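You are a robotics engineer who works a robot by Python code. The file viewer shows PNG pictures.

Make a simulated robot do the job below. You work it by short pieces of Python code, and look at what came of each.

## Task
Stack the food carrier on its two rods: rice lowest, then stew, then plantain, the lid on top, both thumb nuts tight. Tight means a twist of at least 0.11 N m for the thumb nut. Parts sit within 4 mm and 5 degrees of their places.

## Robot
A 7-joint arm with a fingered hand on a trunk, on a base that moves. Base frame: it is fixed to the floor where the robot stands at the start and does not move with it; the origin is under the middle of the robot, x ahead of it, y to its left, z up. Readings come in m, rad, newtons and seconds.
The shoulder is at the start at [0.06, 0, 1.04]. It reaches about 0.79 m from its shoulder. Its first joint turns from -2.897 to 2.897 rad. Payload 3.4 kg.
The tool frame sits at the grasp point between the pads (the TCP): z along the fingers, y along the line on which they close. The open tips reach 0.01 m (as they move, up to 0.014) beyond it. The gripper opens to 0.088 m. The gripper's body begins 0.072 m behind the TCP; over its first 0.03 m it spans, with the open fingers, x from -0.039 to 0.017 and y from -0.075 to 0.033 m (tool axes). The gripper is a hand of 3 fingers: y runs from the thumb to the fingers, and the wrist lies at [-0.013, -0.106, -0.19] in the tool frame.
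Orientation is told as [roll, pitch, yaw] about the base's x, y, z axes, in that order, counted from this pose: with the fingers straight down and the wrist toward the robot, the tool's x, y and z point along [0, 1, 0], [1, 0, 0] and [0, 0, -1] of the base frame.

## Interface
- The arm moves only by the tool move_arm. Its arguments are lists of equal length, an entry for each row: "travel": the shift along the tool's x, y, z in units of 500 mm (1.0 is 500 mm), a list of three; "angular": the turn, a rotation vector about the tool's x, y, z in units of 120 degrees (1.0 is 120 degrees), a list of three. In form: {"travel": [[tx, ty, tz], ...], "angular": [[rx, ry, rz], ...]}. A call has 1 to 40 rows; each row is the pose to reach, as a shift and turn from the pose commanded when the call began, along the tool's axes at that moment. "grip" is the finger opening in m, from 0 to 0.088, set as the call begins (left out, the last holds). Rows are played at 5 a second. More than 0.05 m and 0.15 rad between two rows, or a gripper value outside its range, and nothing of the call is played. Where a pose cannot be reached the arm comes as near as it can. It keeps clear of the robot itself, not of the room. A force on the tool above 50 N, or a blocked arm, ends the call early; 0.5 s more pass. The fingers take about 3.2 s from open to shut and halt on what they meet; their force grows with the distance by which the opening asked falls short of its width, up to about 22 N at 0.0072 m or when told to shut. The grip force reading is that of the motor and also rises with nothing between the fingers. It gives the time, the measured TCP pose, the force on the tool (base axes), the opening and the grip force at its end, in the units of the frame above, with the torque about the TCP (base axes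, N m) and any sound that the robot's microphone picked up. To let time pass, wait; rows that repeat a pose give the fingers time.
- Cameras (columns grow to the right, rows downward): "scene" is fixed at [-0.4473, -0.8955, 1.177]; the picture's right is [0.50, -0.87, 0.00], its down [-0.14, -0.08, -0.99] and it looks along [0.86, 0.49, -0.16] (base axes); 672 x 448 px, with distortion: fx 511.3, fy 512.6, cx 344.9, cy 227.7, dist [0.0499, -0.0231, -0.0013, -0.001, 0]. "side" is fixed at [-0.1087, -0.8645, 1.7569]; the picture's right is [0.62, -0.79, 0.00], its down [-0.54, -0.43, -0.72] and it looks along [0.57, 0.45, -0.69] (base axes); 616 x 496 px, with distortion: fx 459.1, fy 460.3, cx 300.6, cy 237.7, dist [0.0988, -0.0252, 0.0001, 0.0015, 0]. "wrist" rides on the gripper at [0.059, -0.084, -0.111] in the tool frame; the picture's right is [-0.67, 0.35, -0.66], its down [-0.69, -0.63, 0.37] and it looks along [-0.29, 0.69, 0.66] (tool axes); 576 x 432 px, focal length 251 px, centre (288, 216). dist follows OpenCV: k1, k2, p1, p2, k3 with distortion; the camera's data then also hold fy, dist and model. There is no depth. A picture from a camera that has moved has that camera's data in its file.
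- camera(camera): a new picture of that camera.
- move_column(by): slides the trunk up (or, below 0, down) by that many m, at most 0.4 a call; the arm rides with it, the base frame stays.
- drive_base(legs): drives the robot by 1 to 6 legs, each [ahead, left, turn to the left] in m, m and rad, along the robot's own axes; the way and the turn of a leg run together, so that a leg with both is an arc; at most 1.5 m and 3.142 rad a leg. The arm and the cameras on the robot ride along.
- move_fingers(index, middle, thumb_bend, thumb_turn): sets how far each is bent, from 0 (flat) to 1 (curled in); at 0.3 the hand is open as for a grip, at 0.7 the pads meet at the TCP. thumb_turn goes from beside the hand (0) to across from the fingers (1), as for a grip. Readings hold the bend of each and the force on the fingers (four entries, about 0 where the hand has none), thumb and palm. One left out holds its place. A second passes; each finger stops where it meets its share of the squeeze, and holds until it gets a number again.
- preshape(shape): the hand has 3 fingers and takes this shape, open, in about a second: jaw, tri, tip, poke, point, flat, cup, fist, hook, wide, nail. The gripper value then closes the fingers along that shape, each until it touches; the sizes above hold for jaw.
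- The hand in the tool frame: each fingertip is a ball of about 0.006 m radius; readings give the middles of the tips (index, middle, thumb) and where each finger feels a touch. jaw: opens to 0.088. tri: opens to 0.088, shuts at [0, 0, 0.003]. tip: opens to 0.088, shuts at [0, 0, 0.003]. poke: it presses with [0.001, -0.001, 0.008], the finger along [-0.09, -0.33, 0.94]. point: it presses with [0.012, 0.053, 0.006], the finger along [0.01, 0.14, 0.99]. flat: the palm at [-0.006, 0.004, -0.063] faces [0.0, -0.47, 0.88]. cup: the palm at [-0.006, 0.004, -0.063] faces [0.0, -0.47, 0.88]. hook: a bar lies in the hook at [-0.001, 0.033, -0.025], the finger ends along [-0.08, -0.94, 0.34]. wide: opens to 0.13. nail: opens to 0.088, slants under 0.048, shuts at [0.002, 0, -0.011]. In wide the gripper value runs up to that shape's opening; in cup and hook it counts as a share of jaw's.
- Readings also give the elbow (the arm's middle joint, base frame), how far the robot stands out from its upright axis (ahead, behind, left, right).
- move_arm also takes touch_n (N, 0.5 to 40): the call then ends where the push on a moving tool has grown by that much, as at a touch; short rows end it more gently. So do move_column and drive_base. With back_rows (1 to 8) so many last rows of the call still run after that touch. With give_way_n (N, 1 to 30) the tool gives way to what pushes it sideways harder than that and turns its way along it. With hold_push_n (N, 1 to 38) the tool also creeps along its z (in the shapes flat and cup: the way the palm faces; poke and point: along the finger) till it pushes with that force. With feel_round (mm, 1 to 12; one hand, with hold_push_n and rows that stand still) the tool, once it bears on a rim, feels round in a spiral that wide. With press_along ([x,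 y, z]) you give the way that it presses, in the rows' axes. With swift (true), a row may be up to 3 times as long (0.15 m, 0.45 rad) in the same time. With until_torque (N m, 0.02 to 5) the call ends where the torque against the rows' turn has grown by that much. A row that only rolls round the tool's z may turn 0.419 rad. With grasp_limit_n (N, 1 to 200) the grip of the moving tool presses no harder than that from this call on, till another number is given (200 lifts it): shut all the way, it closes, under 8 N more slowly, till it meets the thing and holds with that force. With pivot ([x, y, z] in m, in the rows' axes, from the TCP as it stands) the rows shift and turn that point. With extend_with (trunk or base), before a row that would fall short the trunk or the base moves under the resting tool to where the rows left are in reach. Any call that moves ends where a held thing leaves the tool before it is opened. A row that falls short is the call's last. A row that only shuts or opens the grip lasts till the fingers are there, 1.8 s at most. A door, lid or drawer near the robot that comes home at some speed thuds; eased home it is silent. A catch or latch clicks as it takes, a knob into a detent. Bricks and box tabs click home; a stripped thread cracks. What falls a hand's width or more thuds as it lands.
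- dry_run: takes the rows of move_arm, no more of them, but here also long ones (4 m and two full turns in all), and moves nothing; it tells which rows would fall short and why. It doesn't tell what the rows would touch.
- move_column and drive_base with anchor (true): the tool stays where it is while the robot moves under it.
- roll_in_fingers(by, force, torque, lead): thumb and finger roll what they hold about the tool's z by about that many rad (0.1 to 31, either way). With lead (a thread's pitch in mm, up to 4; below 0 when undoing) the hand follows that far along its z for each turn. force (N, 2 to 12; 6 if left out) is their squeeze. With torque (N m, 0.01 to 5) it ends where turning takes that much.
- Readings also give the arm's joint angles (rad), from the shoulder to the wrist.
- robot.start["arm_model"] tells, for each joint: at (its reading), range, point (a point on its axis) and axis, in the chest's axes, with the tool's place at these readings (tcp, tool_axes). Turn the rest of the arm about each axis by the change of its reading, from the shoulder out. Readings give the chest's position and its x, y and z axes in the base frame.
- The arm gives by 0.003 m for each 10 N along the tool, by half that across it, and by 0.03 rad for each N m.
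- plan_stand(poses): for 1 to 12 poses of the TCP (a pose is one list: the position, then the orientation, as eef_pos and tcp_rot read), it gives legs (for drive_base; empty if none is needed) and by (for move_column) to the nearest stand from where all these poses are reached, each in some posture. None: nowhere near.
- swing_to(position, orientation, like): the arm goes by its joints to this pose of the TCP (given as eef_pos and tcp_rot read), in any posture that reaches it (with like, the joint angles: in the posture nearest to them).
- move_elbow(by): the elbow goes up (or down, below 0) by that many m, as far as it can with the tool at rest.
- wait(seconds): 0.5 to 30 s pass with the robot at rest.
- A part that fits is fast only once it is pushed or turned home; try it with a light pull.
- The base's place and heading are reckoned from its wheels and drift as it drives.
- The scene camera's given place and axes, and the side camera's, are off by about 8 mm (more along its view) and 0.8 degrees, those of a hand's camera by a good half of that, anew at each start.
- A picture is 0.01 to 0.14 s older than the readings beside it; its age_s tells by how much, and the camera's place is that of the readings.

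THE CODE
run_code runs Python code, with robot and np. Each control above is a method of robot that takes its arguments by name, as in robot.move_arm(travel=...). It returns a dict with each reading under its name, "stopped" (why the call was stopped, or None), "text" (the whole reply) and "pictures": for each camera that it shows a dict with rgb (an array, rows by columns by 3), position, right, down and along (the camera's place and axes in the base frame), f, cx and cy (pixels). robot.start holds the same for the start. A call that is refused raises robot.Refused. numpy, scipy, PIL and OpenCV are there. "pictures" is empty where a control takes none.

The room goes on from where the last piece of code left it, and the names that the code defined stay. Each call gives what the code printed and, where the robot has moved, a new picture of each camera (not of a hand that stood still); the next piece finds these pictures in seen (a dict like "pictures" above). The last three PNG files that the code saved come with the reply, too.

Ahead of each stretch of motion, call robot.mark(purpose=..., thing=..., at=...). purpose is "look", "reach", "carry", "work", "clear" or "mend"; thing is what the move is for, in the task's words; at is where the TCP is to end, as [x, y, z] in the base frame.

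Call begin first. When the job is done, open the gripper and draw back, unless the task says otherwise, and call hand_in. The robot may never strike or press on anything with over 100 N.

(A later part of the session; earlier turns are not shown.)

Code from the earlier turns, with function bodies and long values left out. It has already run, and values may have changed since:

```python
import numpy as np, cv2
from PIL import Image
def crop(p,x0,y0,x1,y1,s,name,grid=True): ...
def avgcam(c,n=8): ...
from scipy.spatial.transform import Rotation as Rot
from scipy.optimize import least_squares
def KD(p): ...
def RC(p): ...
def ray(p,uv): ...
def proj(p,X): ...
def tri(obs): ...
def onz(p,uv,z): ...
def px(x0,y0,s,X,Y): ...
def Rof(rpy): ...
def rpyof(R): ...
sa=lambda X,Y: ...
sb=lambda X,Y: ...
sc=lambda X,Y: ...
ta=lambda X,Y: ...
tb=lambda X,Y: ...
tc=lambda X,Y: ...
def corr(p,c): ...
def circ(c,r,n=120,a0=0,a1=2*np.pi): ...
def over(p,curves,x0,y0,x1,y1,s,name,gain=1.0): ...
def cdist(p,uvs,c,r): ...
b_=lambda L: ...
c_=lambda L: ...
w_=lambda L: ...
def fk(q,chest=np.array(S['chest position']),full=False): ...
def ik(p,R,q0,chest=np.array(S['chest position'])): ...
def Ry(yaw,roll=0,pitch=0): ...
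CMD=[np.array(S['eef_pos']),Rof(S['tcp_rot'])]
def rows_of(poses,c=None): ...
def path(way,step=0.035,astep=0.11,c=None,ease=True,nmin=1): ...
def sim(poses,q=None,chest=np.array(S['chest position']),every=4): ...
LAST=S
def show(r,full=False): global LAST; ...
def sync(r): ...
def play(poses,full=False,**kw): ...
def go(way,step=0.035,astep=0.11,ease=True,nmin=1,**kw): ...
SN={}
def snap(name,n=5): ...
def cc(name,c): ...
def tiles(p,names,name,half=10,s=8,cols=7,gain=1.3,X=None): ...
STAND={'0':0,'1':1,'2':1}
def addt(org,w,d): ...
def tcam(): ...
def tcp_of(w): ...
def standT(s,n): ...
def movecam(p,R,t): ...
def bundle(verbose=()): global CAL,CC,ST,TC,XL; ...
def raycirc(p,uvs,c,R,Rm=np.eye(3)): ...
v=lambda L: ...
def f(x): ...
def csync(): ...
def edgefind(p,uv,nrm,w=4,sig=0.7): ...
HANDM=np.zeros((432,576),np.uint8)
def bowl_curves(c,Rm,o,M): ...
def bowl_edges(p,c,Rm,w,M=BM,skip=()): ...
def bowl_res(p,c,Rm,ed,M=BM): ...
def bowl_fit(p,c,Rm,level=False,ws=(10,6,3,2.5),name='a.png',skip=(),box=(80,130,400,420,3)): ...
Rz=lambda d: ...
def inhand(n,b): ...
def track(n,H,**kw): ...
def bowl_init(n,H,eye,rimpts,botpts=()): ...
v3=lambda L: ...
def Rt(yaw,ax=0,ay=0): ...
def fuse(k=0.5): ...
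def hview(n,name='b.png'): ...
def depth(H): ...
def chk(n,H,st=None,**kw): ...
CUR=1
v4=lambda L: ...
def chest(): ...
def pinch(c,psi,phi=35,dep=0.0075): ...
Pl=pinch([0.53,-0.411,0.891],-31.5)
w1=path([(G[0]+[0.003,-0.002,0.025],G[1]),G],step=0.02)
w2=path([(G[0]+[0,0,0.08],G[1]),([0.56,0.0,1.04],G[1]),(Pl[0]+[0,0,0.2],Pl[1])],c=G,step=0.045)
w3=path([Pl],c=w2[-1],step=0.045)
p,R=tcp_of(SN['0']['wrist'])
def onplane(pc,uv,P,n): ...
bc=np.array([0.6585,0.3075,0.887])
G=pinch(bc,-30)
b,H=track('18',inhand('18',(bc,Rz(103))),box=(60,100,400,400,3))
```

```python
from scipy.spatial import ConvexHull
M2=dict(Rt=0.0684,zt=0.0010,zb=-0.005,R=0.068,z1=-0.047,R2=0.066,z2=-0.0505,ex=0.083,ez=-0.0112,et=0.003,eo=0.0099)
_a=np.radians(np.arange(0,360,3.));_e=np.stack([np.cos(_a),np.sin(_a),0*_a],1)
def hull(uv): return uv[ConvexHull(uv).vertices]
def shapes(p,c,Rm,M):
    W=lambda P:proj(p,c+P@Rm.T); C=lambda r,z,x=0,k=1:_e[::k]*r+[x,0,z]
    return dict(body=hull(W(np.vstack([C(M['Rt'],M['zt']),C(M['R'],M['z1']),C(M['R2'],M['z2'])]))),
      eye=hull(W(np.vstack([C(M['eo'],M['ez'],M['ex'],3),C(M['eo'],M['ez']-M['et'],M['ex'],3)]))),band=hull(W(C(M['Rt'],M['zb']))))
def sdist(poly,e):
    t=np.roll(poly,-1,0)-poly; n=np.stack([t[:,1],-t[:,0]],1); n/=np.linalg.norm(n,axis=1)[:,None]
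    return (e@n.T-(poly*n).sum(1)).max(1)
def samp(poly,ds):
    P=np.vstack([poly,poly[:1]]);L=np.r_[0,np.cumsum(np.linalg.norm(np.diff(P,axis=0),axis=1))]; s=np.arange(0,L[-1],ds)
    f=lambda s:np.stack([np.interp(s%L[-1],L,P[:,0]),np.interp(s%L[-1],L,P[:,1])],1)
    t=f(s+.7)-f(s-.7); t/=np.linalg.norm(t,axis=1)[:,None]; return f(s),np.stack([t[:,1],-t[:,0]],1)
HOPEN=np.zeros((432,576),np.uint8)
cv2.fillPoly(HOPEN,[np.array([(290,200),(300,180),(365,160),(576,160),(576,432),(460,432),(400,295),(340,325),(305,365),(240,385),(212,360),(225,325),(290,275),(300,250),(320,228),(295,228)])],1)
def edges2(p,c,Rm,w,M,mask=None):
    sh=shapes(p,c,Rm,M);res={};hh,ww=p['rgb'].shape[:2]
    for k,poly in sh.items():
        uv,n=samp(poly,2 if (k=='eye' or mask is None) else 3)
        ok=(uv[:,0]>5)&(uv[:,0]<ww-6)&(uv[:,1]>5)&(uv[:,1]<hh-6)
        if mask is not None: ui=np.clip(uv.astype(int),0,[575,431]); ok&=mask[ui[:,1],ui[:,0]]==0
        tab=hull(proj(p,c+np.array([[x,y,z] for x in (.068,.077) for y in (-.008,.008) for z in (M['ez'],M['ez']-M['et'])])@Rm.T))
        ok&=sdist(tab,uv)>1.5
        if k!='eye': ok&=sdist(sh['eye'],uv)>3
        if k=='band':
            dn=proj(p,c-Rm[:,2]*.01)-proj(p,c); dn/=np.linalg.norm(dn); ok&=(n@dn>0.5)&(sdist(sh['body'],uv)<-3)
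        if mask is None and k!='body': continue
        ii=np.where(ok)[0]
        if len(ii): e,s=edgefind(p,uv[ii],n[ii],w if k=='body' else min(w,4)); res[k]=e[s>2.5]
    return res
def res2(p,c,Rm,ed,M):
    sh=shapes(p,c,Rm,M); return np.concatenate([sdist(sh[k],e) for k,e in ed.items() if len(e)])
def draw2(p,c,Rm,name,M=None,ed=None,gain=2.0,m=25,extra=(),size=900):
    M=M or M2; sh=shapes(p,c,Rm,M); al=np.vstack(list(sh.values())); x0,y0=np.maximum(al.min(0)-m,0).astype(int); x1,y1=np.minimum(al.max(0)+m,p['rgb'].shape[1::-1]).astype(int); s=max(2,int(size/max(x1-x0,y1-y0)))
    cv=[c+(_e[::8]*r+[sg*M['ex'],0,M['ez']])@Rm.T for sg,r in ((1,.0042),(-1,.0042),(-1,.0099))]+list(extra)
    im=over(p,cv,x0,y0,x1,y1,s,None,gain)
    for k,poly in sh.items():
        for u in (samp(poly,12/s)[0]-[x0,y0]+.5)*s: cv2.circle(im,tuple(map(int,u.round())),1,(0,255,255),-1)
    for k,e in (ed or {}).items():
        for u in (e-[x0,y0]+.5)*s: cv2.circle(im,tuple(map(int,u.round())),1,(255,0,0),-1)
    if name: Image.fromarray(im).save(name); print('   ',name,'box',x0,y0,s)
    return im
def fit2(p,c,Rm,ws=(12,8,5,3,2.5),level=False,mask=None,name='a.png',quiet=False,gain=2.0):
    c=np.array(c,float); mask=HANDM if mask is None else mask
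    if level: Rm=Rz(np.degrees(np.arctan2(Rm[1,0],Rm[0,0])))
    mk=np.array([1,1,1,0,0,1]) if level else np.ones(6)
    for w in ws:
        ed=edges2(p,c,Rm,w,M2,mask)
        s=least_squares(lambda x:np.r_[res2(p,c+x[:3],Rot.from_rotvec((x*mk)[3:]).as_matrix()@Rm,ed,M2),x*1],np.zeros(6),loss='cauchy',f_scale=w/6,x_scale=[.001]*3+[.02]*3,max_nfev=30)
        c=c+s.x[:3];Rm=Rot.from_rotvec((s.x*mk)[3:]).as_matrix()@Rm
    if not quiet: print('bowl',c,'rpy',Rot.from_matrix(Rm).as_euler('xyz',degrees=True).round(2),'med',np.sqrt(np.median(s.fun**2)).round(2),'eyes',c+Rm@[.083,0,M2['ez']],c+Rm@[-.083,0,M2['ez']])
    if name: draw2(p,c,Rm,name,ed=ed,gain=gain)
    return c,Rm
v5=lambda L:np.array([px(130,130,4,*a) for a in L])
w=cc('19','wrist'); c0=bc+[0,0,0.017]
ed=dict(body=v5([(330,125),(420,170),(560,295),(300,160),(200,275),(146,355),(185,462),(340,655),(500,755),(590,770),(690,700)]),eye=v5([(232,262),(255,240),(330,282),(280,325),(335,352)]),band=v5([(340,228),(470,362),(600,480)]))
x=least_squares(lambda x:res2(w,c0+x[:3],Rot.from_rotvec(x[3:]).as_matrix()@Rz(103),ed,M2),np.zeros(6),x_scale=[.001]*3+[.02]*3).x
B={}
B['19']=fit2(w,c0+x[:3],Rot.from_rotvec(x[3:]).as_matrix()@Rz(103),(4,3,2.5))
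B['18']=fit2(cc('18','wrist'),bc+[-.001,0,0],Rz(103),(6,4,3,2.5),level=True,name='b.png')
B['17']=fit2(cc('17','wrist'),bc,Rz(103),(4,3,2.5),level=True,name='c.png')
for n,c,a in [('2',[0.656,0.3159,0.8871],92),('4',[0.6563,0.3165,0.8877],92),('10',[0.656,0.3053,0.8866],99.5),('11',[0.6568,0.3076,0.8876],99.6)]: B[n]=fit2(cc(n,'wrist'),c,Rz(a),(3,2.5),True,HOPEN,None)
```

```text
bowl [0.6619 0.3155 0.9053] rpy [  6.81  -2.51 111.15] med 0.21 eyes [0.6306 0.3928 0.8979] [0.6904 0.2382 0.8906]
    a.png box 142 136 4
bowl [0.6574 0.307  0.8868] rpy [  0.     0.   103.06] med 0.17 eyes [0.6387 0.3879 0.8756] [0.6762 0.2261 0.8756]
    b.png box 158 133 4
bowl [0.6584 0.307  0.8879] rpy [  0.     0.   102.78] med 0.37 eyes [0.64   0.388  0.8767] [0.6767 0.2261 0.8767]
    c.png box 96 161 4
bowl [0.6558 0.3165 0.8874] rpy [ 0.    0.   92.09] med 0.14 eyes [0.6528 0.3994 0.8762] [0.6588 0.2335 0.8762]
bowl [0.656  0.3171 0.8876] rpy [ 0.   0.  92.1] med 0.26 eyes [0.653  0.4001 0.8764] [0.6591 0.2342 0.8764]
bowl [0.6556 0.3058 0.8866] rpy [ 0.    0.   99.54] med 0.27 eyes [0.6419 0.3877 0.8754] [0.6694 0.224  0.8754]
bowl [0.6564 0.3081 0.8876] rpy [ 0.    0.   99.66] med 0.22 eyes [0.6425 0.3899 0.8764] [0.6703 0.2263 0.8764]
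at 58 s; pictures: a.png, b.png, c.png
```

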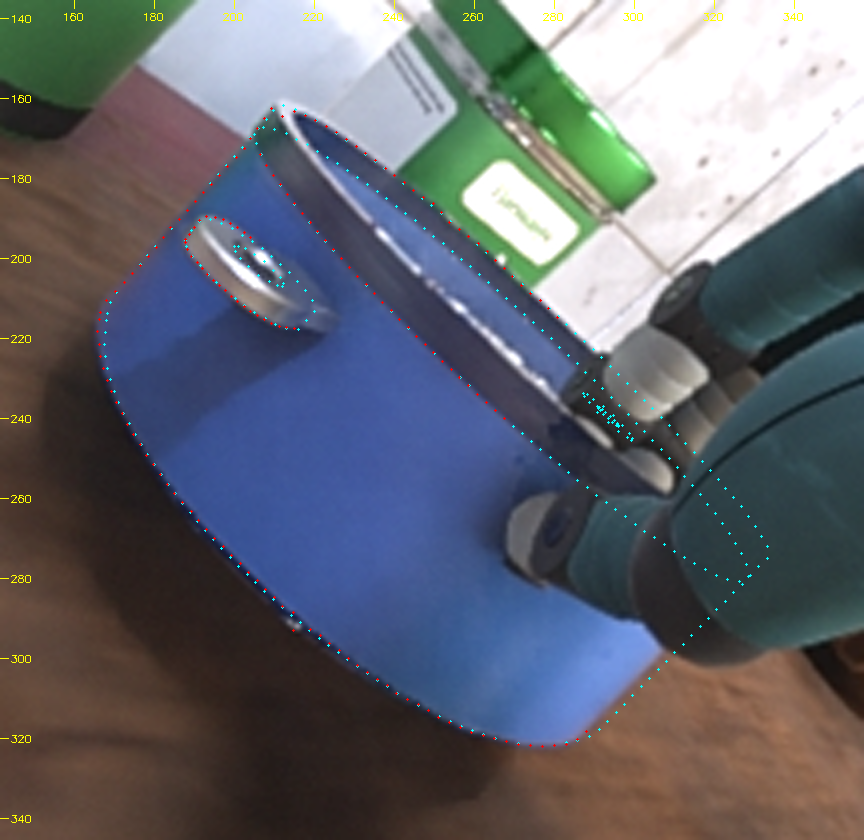

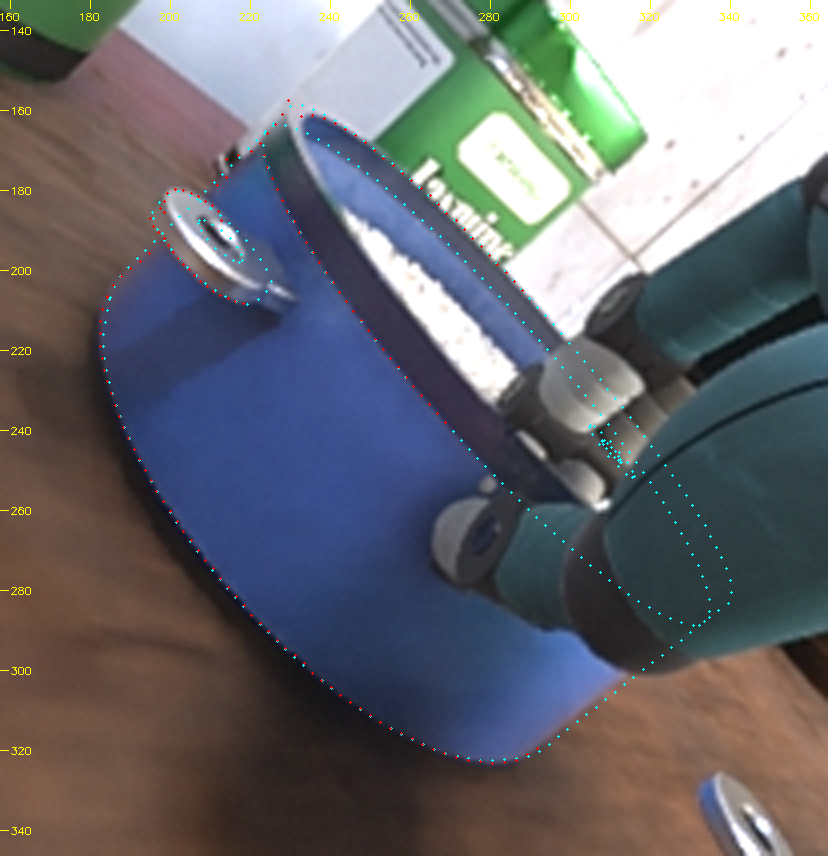

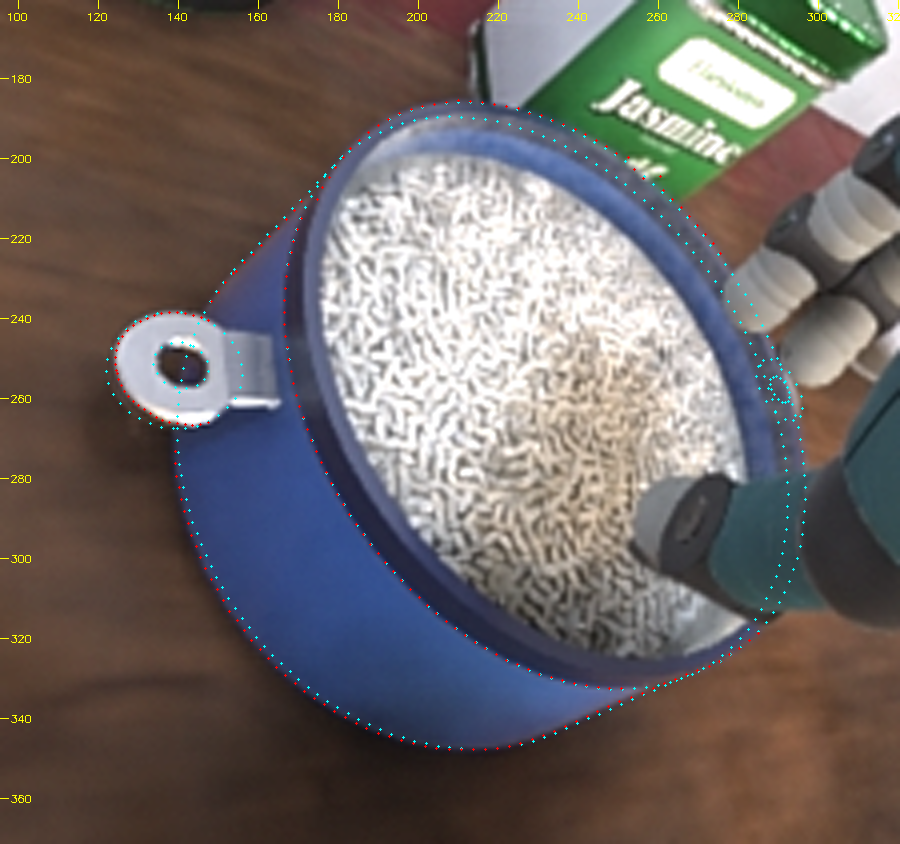

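```python
HANDM[:]=0
cv2.fillPoly(HANDM,[np.array([(262,268),(268,254),(280,250),(278,232),(300,200),(365,160),(576,160),(576,432),(460,432),(400,290),(325,306),(305,303),(290,293),(268,283)])],1)
H30=HANDM.copy();cv2.fillPoly(H30,[np.array([(250,290),(258,275),(300,270),(272,240),(300,195),(340,300),(325,322),(280,320)])],1)
views=[('2',HOPEN,1),('4',HOPEN,1),('10',HOPEN,1),('11',HOPEN,1),('17',H30,1),('18',HANDM,1),('19',HANDM,0)]
keys=['Rt','zb','R','z1','R2','z2','ez','et','eo']
for it in range(3):
    PS={n:cc(n,'wrist') for n,_,_ in views}; ED={n:edges2(PS[n],*B[n],2.5,M2,m) for n,m,_ in views}
    def un(x):
        M=dict(M2); M.update({k:M2[k]+x[i] for i,k in enumerate(keys)}); y=x[len(keys):].reshape(-1,6)
        return M,{n:(B[n][0]+y[i,:3],Rot.from_rotvec(y[i,3:]*[1-lv,1-lv,1]).as_matrix()@B[n][1]) for i,(n,_,lv) in enumerate(views)}
    def f(x):
        M,Q=un(x); return np.r_[np.concatenate([res2(PS[n],*Q[n],ED[n],M) for n in Q]),x[:len(keys)]*300,x]
    s=least_squares(f,np.zeros(len(keys)+6*len(views)),loss='cauchy',f_scale=.4,x_scale=.001,max_nfev=15); M2,Q=un(s.x);B.update(Q)
    print({k:round(float(v),4) for k,v in M2.items()},np.sqrt(np.median(s.fun**2)))
for n in B: print(n,B[n][0],Rot.from_matrix(B[n][1]).as_euler('xyz',degrees=True))
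fit2(cc('18','wrist'),*B['18'],(2.5,2.5),name='b.png')
b=B['19']=fit2(cc('19','wrist'),*B['19'],(2.5,2.5)); H=inhand('19',b)
def tcp_for(c,yaw,H): 
    R=Rz(yaw)@H[1].T; return np.array(c)-R@H[0],R
T=tcp_for([0.53,-0.411,0.891],101.45,H); print(T[0],np.degrees(rpyof(T[1])),'wrist',T[0]+T[1]@[-0.0127,-0.106,-0.19])
_=draw2(cc('19','side'),b[0]+[.0014,0,0],b[1],'c.png',gain=1.4,m=12)
```

```text
{'Rt': 0.0687, 'zt': 0.001, 'zb': -0.0054, 'R': 0.0679, 'z1': -0.0504, 'R2': 0.066, 'z2': -0.0505, 'ex': 0.083, 'ez': -0.0116, 'et': 0.0036, 'eo': 0.0096} 0.11674821785270845
{'Rt': 0.0688, 'zt': 0.001, 'zb': -0.0054, 'R': 0.0679, 'z1': -0.0506, 'R2': 0.066, 'z2': -0.0505, 'ex': 0.083, 'ez': -0.0116, 'et': 0.0037, 'eo': 0.0095} 0.10927576716657143
{'Rt': 0.0688, 'zt': 0.001, 'zb': -0.0054, 'R': 0.068, 'z1': -0.0506, 'R2': 0.066, 'z2': -0.0505, 'ex': 0.083, 'ez': -0.0116, 'et': 0.0037, 'eo': 0.0095} 0.1082867780852811
19 [0.6643 0.314  0.9047] [  6.652   -2.7599 110.7951]
18 [0.6594 0.3051 0.8865] [  0.       0.     102.3364]
17 [0.6593 0.306  0.8871] [  0.       0.     102.4082]
2 [0.656  0.316  0.8865] [ 0.      0.     91.7169]
4 [0.6564 0.3165 0.8871] [ 0.      0.     91.6956]
10 [0.6559 0.3053 0.886 ] [ 0.      0.     99.3166]
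11 [0.6567 0.3075 0.8869] [ 0.      0.     99.3427]
bowl [0.6594 0.3051 0.8865] rpy [  0.12  -0.03 102.36] med 0.09 eyes [0.6416 0.3862 0.8749] [0.6771 0.2241 0.8749]
    b.png box 157 133 4
bowl [0.6643 0.314  0.9047] rpy [  6.65  -2.76 110.8 ] med 0.09 eyes [0.6334 0.3916 0.8972] [0.6923 0.2366 0.8892]
    a.png box 140 136 4
[ 0.4721 -0.3716  0.8811] [  4.6816 -40.7987 -42.4299] wrist [ 0.3031 -0.2552  0.9544]
    c.png box 128 124 12
at 58 s; pictures: b.png, a.png, c.png
```

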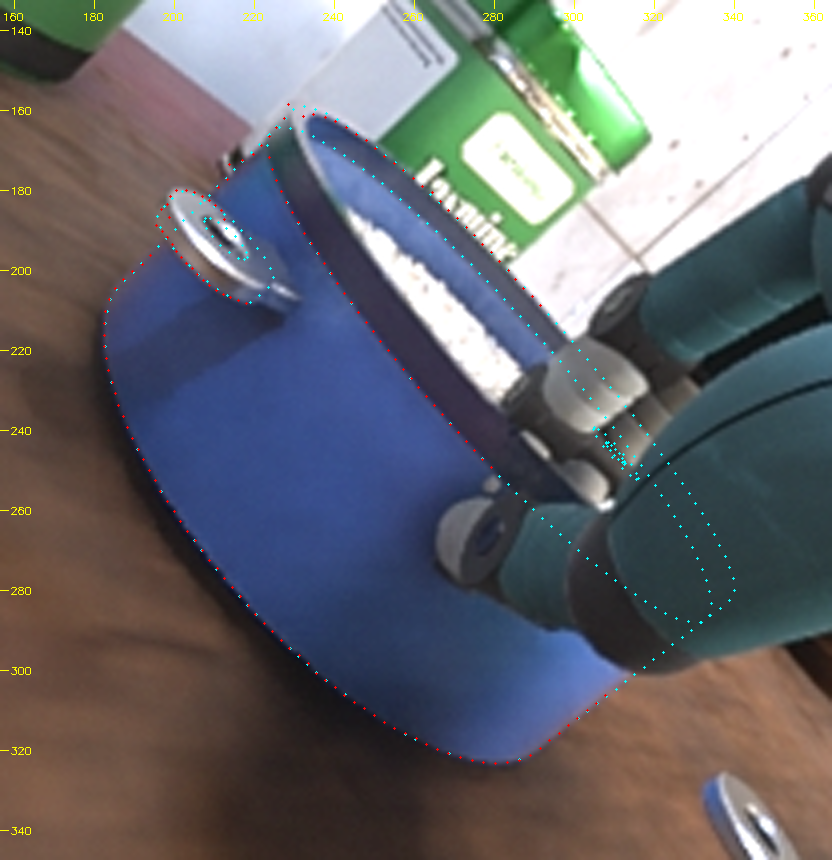

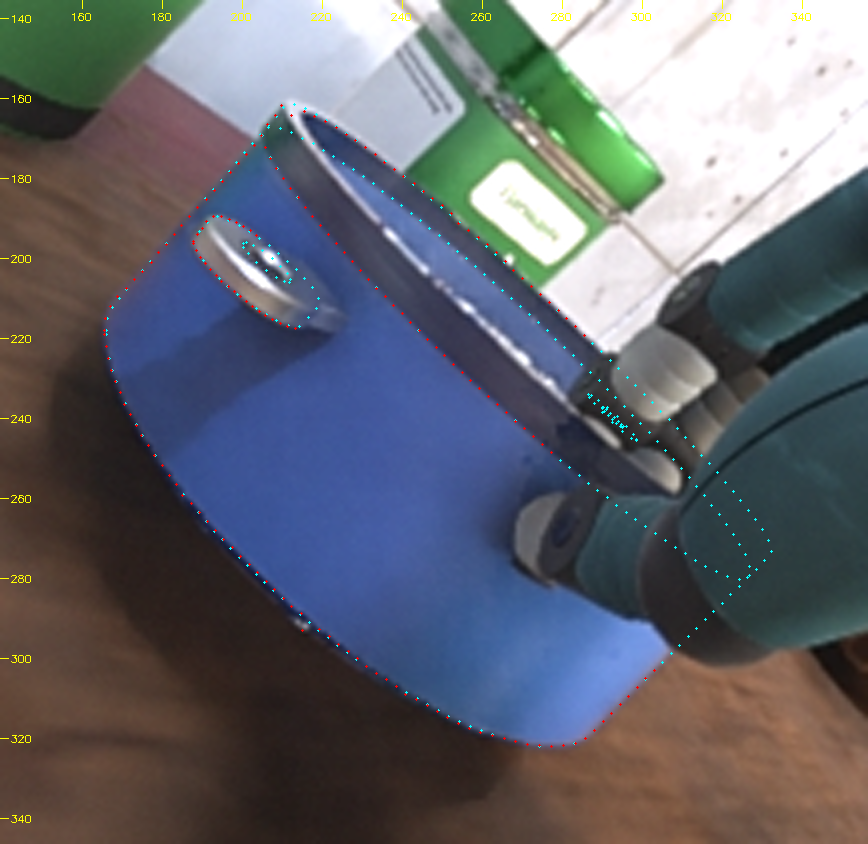

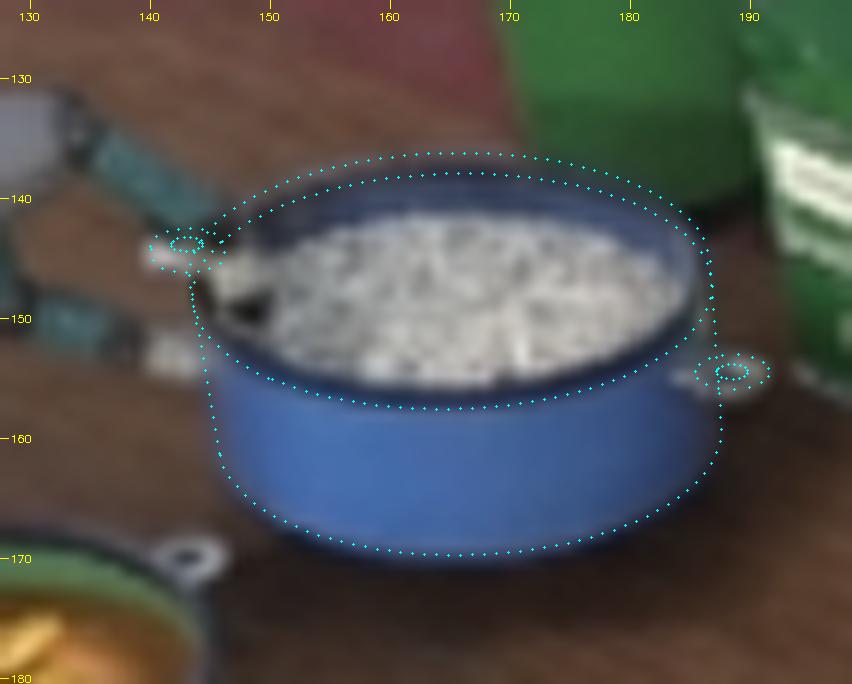

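```python
fuse(0.5)
T1=tcp_for([0.655,0.308,0.93],106,H);T2=tcp_for([0.635,0.29,0.975],101.45,H)
go([T1,T2],step=0.015,astep=0.05);print(LAST['fingertips'])
def trk(n,H,ws=(8,5,3,2.5),nimg=3,**kw):
    if n not in SN: snap(n,nimg);STAND[n]=CUR
    p,R=tcp_of(SN[n]['wrist']); b=fit2(cc(n,'wrist'),p+R@H[0],R@H[1],ws,**kw); H1=inhand(n,b); B[n]=b
    print('   moved in hand (bowl axes) mm',(H[1].T@(H1[0]-H[0])*1000).round(1),'deg',np.degrees(Rot.from_matrix(H[1].T@H1[1]).as_rotvec()).round(2),'depth',depth(H1)); return b,H1
b,H=trk('20',H)
for st in ([-0.03,-0.36],[-0.03,-0.42],[0.02,-0.42]):
    d=np.r_[np.array(st)-LAST['robot x, y, heading'][:2],0]; print(st)
    w=path([tcp_for([0.53,-0.411,1.09],101.45,H),tcp_for([0.53,-0.411,0.891],101.45,H)],c=[tcp_for([0.58,0.2,1.09],101.45,H)[0]+d,CMD[1]],step=0.03)
    q=sim(path([tcp_for([0.58,0.2,1.09],101.45,H)]),chest=chest(),every=30)
    sim(w,q,chest()+d,4)
```

```text
fuse d [-0.6  0.5  0.5] [0.35 0.29 0.02]
t 60.1 stop None pos [0.5748, 0.3297, 0.9641] rot [  4.58 -40.79 -42.23] F [0.2, 0.4, -3.7] T [0.25, 0.25, 0.01] w 0.0029 22.0 ff [17.4, 7.6, 0.0, 0.0, 24.5, 0.0]
   cmd [0.5771 0.3294 0.9651] [  4.68 -40.8  -42.43] q [1.52, -1.196, 1.922, 1.564, -0.401, 0.834, 1.881]
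[[0.0041, 0.0066, 0.0027], [-0.0098, 0.0068, 0.0035], [0.0019, -0.0059, 0.0025]]
bowl [0.6269 0.2811 0.9754] rpy [-2.24 -2.38 91.28] med 0.19 eyes [0.6255 0.3645 0.9672] [0.6292 0.1987 0.9604]
    a.png box 152 142 4
   moved in hand (bowl axes) mm [-6.4  8.5 -0.3] deg [ -2.45  -2.19 -10.27] depth [ 7.4  7.9 15.4]
[-0.03, -0.36]
0 [0.5734 0.3233 0.9728] [ 1.49 -1.17  1.9   1.61 -0.42  0.81  1.87] 0.0 elbow [0.11 0.36 1.13]
6 [0.5213 0.2371 1.0804] [ 1.04 -0.89  1.42  2.13 -0.64  0.49  1.67] 0.0 elbow [0.03 0.3  1.21]
0 [ 0.4539 -0.2404  1.0804] [ 1.14 -0.91  1.49  2.03 -0.56  0.67  1.72] 0.0 elbow [-0.02 -0.16  1.2 ]
4 [ 0.4676 -0.3453  1.0804] [ 1.22 -0.93  1.28  2.29 -0.72  0.19  1.69] 0.0 elbow [-0.01 -0.16  1.2 ]
8 [ 0.4713 -0.3739  0.9968] [ 1.44 -1.29  1.49  2.43 -0.49 -0.22  1.79] 0.0 elbow [ 0.03 -0.11  1.11]
12 [ 0.4713 -0.3739  0.891 ] [ 1.54 -1.46  1.87  2.4   0.37 -0.29  1.28] 0.0 elbow [ 0.06 -0.1   1.06]
13 [ 0.4713 -0.3739  0.8814] [ 1.55 -1.46  1.91  2.39  0.47 -0.31  1.2 ] 0.0 elbow [ 0.06 -0.1   1.06]
[-0.03, -0.42]
0 [0.5734 0.3233 0.9728] [ 1.49 -1.17  1.9   1.61 -0.42  0.81  1.87] 0.0 elbow [0.11 0.36 1.13]
6 [0.5213 0.2371 1.0804] [ 1.04 -0.89  1.42  2.13 -0.64  0.49  1.67] 0.0 elbow [0.03 0.3  1.21]
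0 [ 0.4547 -0.3002  1.0804] [ 1.14 -0.91  1.49  2.03 -0.57  0.66  1.71] 0.0 elbow [-0.02 -0.22  1.2 ]
4 [ 0.4713 -0.3739  1.0548] [ 1.23 -1.01  1.38  2.29 -0.68  0.14  1.74] 0.0 elbow [-0.01 -0.2   1.18]
8 [ 0.4713 -0.3739  0.9392] [ 1.35 -1.42  1.7   2.35 -0.44 -0.03  1.99] 0.0 elbow [ 0.01 -0.16  1.07]
11 [ 0.4713 -0.3739  0.8814] [ 1.41 -1.46  1.9   2.3   1.18 -0.12  0.51] 0.0 elbow [ 0.02 -0.16  1.06]
[0.02, -0.42]
0 [0.5734 0.3233 0.9728] [ 1.49 -1.17  1.9   1.61 -0.42  0.81  1.87] 0.0 elbow [0.11 0.36 1.13]
6 [0.5213 0.2371 1.0804] [ 1.04 -0.89  1.42  2.13 -0.64  0.49  1.67] 0.0 elbow [0.03 0.3  1.21]
0 [ 0.4992 -0.2999  1.0804] [ 1.11 -0.91  1.48  2.05 -0.57  0.67  1.72] 0.0 elbow [ 0.02 -0.22  1.2 ]
4 [ 0.4713 -0.3739  1.0569] [ 0.96 -1.02  1.24  2.46 -0.69  0.2   1.71] 0.0 elbow [-0.01 -0.22  1.19]
8 [ 0.4713 -0.3739  0.9399] [ 1.13 -1.39  1.69  2.52 -0.44  0.01  2.01] 0.0 elbow [ 0.   -0.17  1.08]
9 [ 0.4713 -0.3739  0.9106] [ 1.15 -1.46  1.81  2.5  -1.3   0.02  2.99] 0.0012 elbow [ 0.01 -0.17  1.06]
10 [ 0.4713 -0.3739  0.8911] [ 1.18 -1.46  1.88  2.47 -1.25  0.07  2.99] 0.0035 elbow [ 0.01 -0.17  1.06]
11 [ 0.4713 -0.3739  0.8814] [ 1.19 -1.46  1.92  2.45 -1.22  0.09  2.99] 0.0048 elbow [ 0.02 -0.16  1.06]
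at 60 s; pictures: scene, wrist, side, a.png
```

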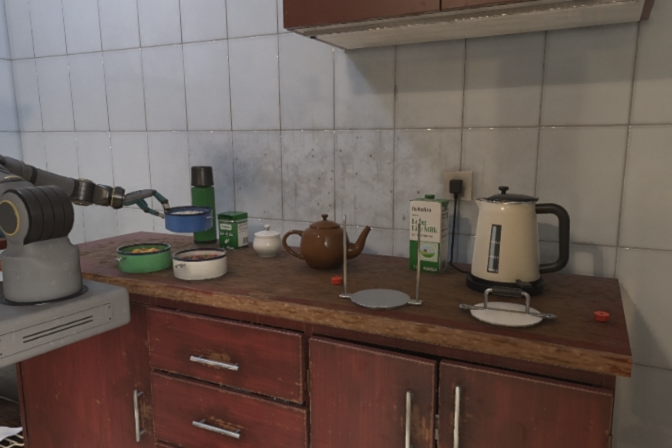

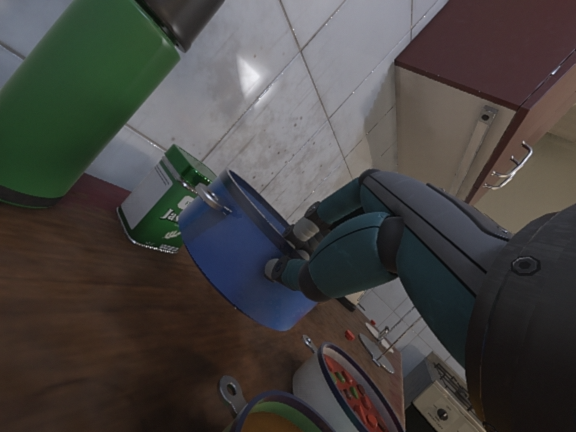

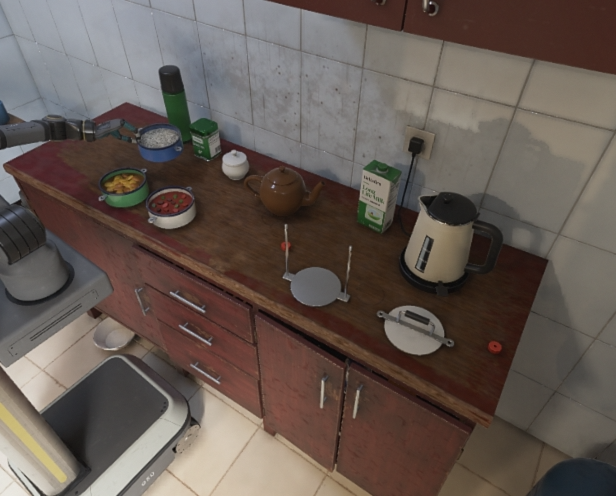

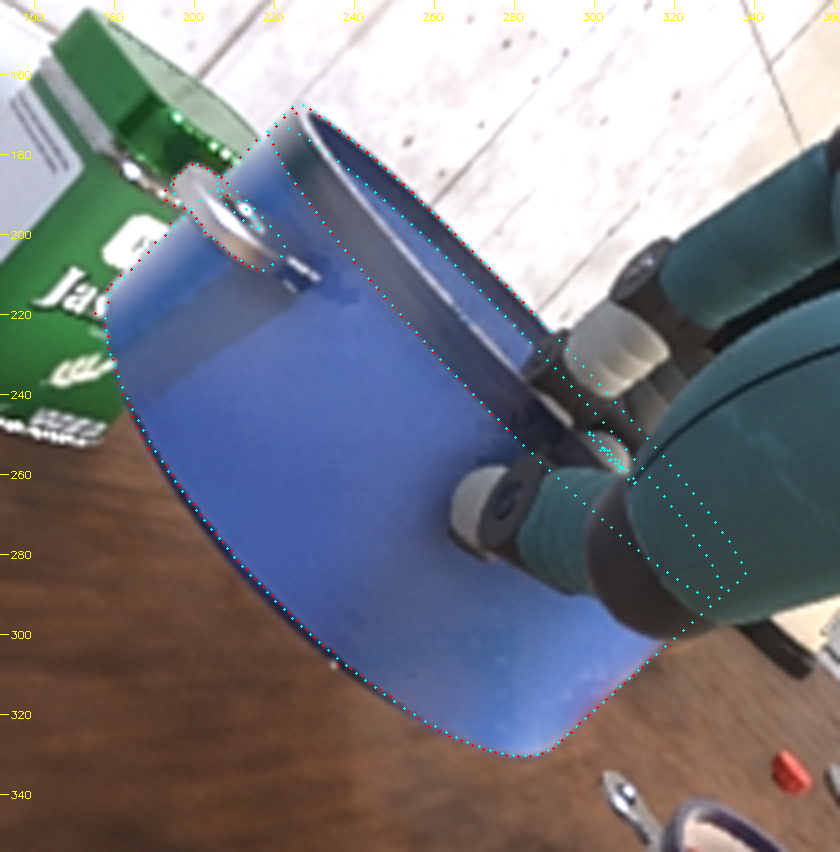

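```python
for st in ([-0.01,-0.2],[-0.02,-0.26]):
    d=np.r_[np.array(st)-LAST['robot x, y, heading'][:2],0]; print(st)
    A=tcp_for([0.53,-0.411,1.09],101.45,H);Z=tcp_for([0.53,-0.411,0.891],101.45,H)
    Gs=pinch([0.498,0.103,0.887],56);Gp=pinch([0.472,0.29,0.887],53);up=lambda T,h:(T[0]+[0,0,h],T[1])
    w=path([A],c=[CMD[0]+d,CMD[1]],step=0.03)+path([Z],c=A,step=.02)+path([A,up(Gs,.05),Gs],c=Z)+path([up(Gs,.08),A],c=Gs)+path([up(Z,.05)],c=A)+path([A,up(Gp,.05),Gp],c=up(Z,.05))
    sim(w,None,chest()+d,6)
```

```text
[-0.01, -0.2]
0 [0.5271 0.0121 0.9678] [ 1.5  -1.18  1.9   1.61 -0.41  0.81  1.88] 0.0 elbow [0.07 0.05 1.13]
6 [ 0.5039 -0.1479  1.0145] [ 1.35 -1.1   1.56  2.21 -0.6   0.23  1.87] 0.0 elbow [0.03 0.04 1.16]
12 [ 0.4795 -0.3174  1.0639] [ 1.68 -1.09  1.23  2.44 -0.71 -0.48  1.64] 0.0 elbow [0.11 0.02 1.17]
18 [ 0.4713 -0.3739  1.0406] [ 1.96 -1.07  1.32  2.45 -0.57 -0.74  1.45] 0.0 elbow [ 0.17 -0.    1.17]
24 [ 0.4713 -0.3739  0.9212] [ 2.12 -1.35  1.78  2.48 -0.01 -0.9   1.35] 0.0 elbow [0.21 0.   1.09]
30 [ 0.4713 -0.3739  0.9499] [ 2.09 -1.27  1.67  2.49 -0.13 -0.87  1.36] 0.0 elbow [0.2  0.   1.11]
36 [ 0.4704 -0.3455  1.0757] [ 1.91 -0.93  1.16  2.42 -0.82 -0.94  1.43] 0.0 elbow [ 0.15 -0.02  1.21]
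42 [ 0.4645 -0.1498  1.0338] [ 1.53 -1.01  1.22  2.55 -0.77 -1.16  1.35] 0.0 elbow [0.07 0.02 1.19]
48 [0.4589 0.0327 0.9562] [ 1.56 -1.07  1.67  2.33 -0.56 -1.35  1.2 ] 0.0 elbow [0.08 0.03 1.16]
54 [0.4585 0.0474 0.912 ] [ 1.73 -1.15  1.84  2.22 -0.53 -1.53  1.11] 0.0 elbow [0.12 0.04 1.14]
60 [ 0.4602 -0.0082  1.025 ] [ 1.25 -1.11  1.33  2.45 -0.67 -0.99  1.49] 0.0 elbow [0.01 0.03 1.16]
66 [ 0.466  -0.1998  1.0719] [ 1.36 -1.1   1.08  2.54 -0.87 -0.68  1.64] 0.0 elbow [0.03 0.03 1.17]
72 [ 0.4713 -0.3739  1.0804] [ 1.88 -0.97  1.18  2.39 -0.76 -0.66  1.51] 0.0 elbow [ 0.15 -0.01  1.2 ]
78 [ 0.4713 -0.3739  0.9413] [ 2.1  -1.29  1.71  2.49 -0.1  -0.88  1.35] 0.0 elbow [0.21 0.   1.11]
84 [ 0.4713 -0.3739  1.068 ] [ 1.91 -1.02  1.22  2.41 -0.71 -0.7   1.51] 0.0 elbow [ 0.15 -0.01  1.19]
90 [ 0.4604 -0.214   1.0625] [ 1.51 -1.08  1.08  2.56 -0.85 -0.95  1.53] 0.0021 elbow [0.07 0.02 1.18]
91 [ 0.4581 -0.1802  1.058 ] [ 1.42 -1.1   1.09  2.56 -0.86 -0.92  1.57] 0.0051 elbow [0.05 0.03 1.17]
92 [ 0.4558 -0.1465  1.0532] [ 1.33 -1.13  1.11  2.56 -0.86 -0.88  1.6 ] 0.006 elbow [0.03 0.03 1.16]
93 [ 0.4535 -0.1128  1.0482] [ 1.25 -1.16  1.14  2.56 -0.83 -0.85  1.63] 0.0047 elbow [0.01 0.03 1.16]
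94 [ 0.4512 -0.0792  1.0428] [ 1.18 -1.2   1.19  2.56 -0.78 -0.83  1.65] 0.0013 elbow [-0.01  0.03  1.15]
96 [ 0.4466 -0.0121  1.0308] [ 1.09 -1.24  1.28  2.5  -0.71 -0.77  1.69] 0.0 elbow [-0.03  0.03  1.13]
102 [0.4332 0.1845 0.9762] [ 1.13 -1.35  1.57  2.11 -0.51 -0.75  1.71] 0.0 elbow [-0.03  0.05  1.1 ]
107 [0.4296 0.2366 0.8771] [ 1.33 -1.45  1.84  1.91 -0.21 -0.95  1.43] 0.0 elbow [0.02 0.06 1.06]
[-0.02, -0.26]
0 [ 0.5171 -0.0478  0.9683] [ 1.5  -1.18  1.9   1.61 -0.41  0.81  1.88] 0.0 elbow [ 0.06 -0.01  1.13]
6 [ 0.4949 -0.2062  1.0227] [ 1.34 -1.08  1.54  2.21 -0.61  0.23  1.85] 0.0 elbow [ 0.02 -0.03  1.16]
12 [ 0.4726 -0.3646  1.0771] [ 1.61 -1.02  1.18  2.41 -0.77 -0.41  1.62] 0.0 elbow [ 0.08 -0.04  1.19]
18 [ 0.4713 -0.3739  1.0008] [ 1.77 -1.26  1.46  2.5  -0.39 -0.6   1.56] 0.0 elbow [ 0.12 -0.02  1.12]
24 [ 0.4713 -0.3739  0.888 ] [ 1.88 -1.46  1.9   2.47  0.2  -0.69  1.37] 0.0 elbow [ 0.15 -0.02  1.06]
30 [ 0.4713 -0.3739  1.0184] [ 1.72 -1.04  1.4   2.49 -0.34 -0.52  1.31] 0.0 elbow [ 0.11 -0.04  1.18]
36 [ 0.4685 -0.2833  1.0643] [ 1.4  -0.78  1.07  2.5  -0.77 -0.71  1.25] 0.0 elbow [ 0.04 -0.08  1.24]
42 [ 0.4625 -0.0841  1.0144] [ 1.26 -0.83  1.4   2.44 -0.61 -0.85  1.19] 0.0 elbow [ 0.02 -0.07  1.22]
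48 [0.4585 0.0474 0.9114] [ 1.69 -1.05  1.94  2.1  -0.53 -1.29  1.07] 0.0 elbow [ 0.1  -0.03  1.16]
54 [0.4585 0.0461 0.9688] [ 1.54 -0.94  1.76  2.14 -0.64 -1.16  1.18] 0.0 elbow [ 0.07 -0.04  1.19]
60 [ 0.4618 -0.0632  1.0464] [ 1.06 -0.92  1.31  2.37 -0.63 -0.49  1.4 ] 0.0 elbow [-0.03 -0.07  1.2 ]
66 [ 0.4681 -0.2693  1.0775] [ 1.23 -0.9   1.1   2.46 -0.67 -0.31  1.4 ] 0.0 elbow [ 0.01 -0.06  1.21]
72 [ 0.4713 -0.3739  1.0506] [ 1.65 -0.96  1.27  2.46 -0.49 -0.45  1.34] 0.0 elbow [ 0.09 -0.05  1.2 ]
78 [ 0.4713 -0.3739  0.9427] [ 1.84 -1.29  1.7   2.51 -0.03 -0.65  1.36] 0.0 elbow [ 0.14 -0.02  1.11]
84 [ 0.4696 -0.3487  1.0779] [ 1.51 -0.82  1.09  2.45 -0.72 -0.53  1.32] 0.0 elbow [ 0.06 -0.08  1.23]
90 [ 0.4558 -0.1465  1.0532] [ 1.07 -0.96  1.17  2.5  -0.7  -0.52  1.44] 0.0 elbow [-0.03 -0.06  1.2 ]
96 [0.442  0.0546 1.0167] [ 1.04 -1.05  1.52  2.2  -0.56 -0.45  1.53] 0.0 elbow [-0.04 -0.05  1.17]
102 [0.4298 0.2337 0.9389] [ 1.36 -1.27  1.82  1.7  -0.43 -0.67  1.51] 0.0 elbow [ 0.02 -0.01  1.11]
105 [0.4296 0.2366 0.8771] [ 1.41 -1.42  1.89  1.65 -0.25 -0.76  1.42] 0.0 elbow [0.03 0.   1.07]
at 60 s; pictures: none, as the robot has not moved
```

```python
robot.mark(purpose='carry',thing='rice bowl',at=[0.471,-0.374,0.881])
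r=robot.drive_base(legs=[[-0.089,-0.338,0]]); sync(r); show(r,True); fuse(1.0)
CUR=2
b,H=trk('21',H,ws=(12,8,5,3,2.5))
```

```text
clock: 62.5
eef_pos: [0.4865, -0.0063, 0.9634]
tcp_rot: [0.081, -0.714, -0.742]
ft_force: [0.4, -0.4, -4.5]
wrist_torque: [0.21, 0.25, 0.02]
gripper_width: 0.0027
gripper_force: 22.0
shape: jaw
bend: [0.7, 0.69, 0.69, 1.0]
finger forces: [16.3, 8.7, 0.1, 0.1, 25.1, 0.0]
fingertips: [[0.0041, 0.0066, 0.0027], [-0.0098, 0.0068, 0.0035], [-0.0001, -0.006, 0.0025]]
touch: [[0.0044, 0.0096, -0.006], [-0.0102, 0.0038, 0.0007], [-0.0009, -0.0032, 0.0034]]
joint angles: [1.522, -1.197, 1.922, 1.562, -0.401, 0.836, 1.88]
elbow: [0.0309, 0.0197, 1.1228]
trunk travel left (down, up): [-0.513, 0.077]
robot x, y, heading: [-0.0528, -0.2275, -0.005]
stands out: [0.554, 0.272, 0.389, 0.281]
chest position: [-0.0501, -0.2233, 1.0399]
chest axes: [[1.0, -0.0057, -0.0001], [0.0057, 1.0, -0.002], [0.0001, 0.002, 1.0]]
   fuse d [0.8 0.1 0.6] [ 0.07  0.07 -0.02]
bowl [ 0.5411 -0.0506  0.9729] rpy [-0.56 -1.97 94.69] med 0.17 eyes [0.5344 0.0325 0.9642] [ 0.548  -0.1329  0.9584]
    a.png box 147 141 4
   moved in hand (bowl axes) mm [ 2.8 -2.3 -1.4] deg [1.75 0.39 3.64] depth [ 7.   7.8 15.3]
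at 62 s; pictures: scene, wrist, side, a.png
```

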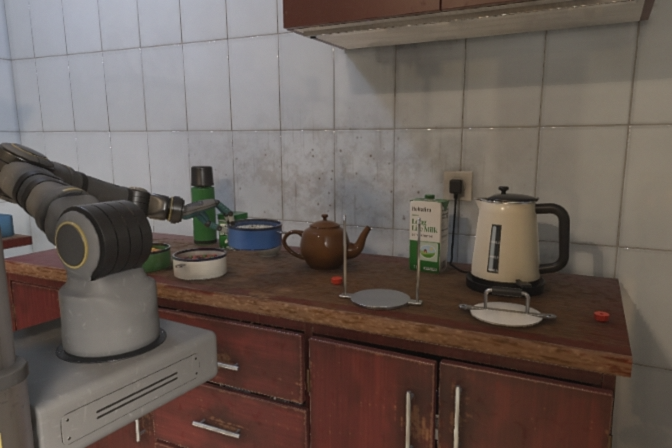

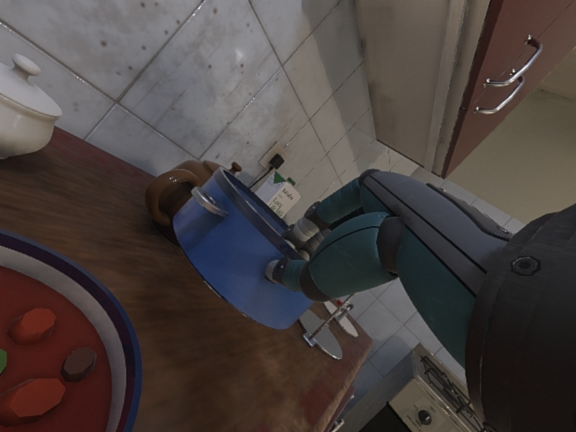

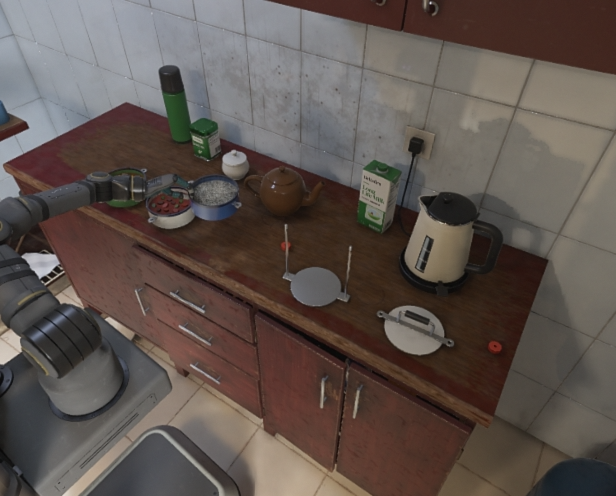

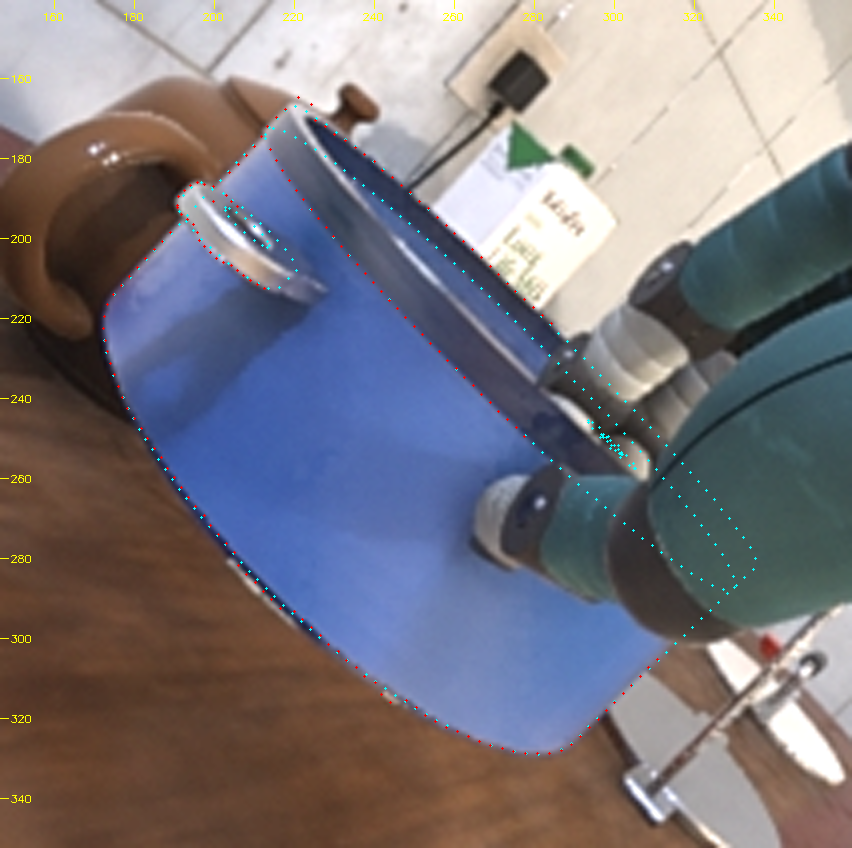

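```python
o21=tiles(cc('21','wrist'),['s1','s2','s3','s4','s5','s6','s7','s9','s10','tA2','tA3','tA4','tA5','tB3','tB1','sug','tea','rodL_base','rodR_base','nut2','lidR'],'a.png',gain=1.7)
_=over(cc('21','wrist'),[[XL[n]] for n in ['rodL_base','rodR_base','nut2','lidL']],280,285,380,375,10,'b.png',1.6)
```

```text
at 62 s; pictures: a.png, b.png
```

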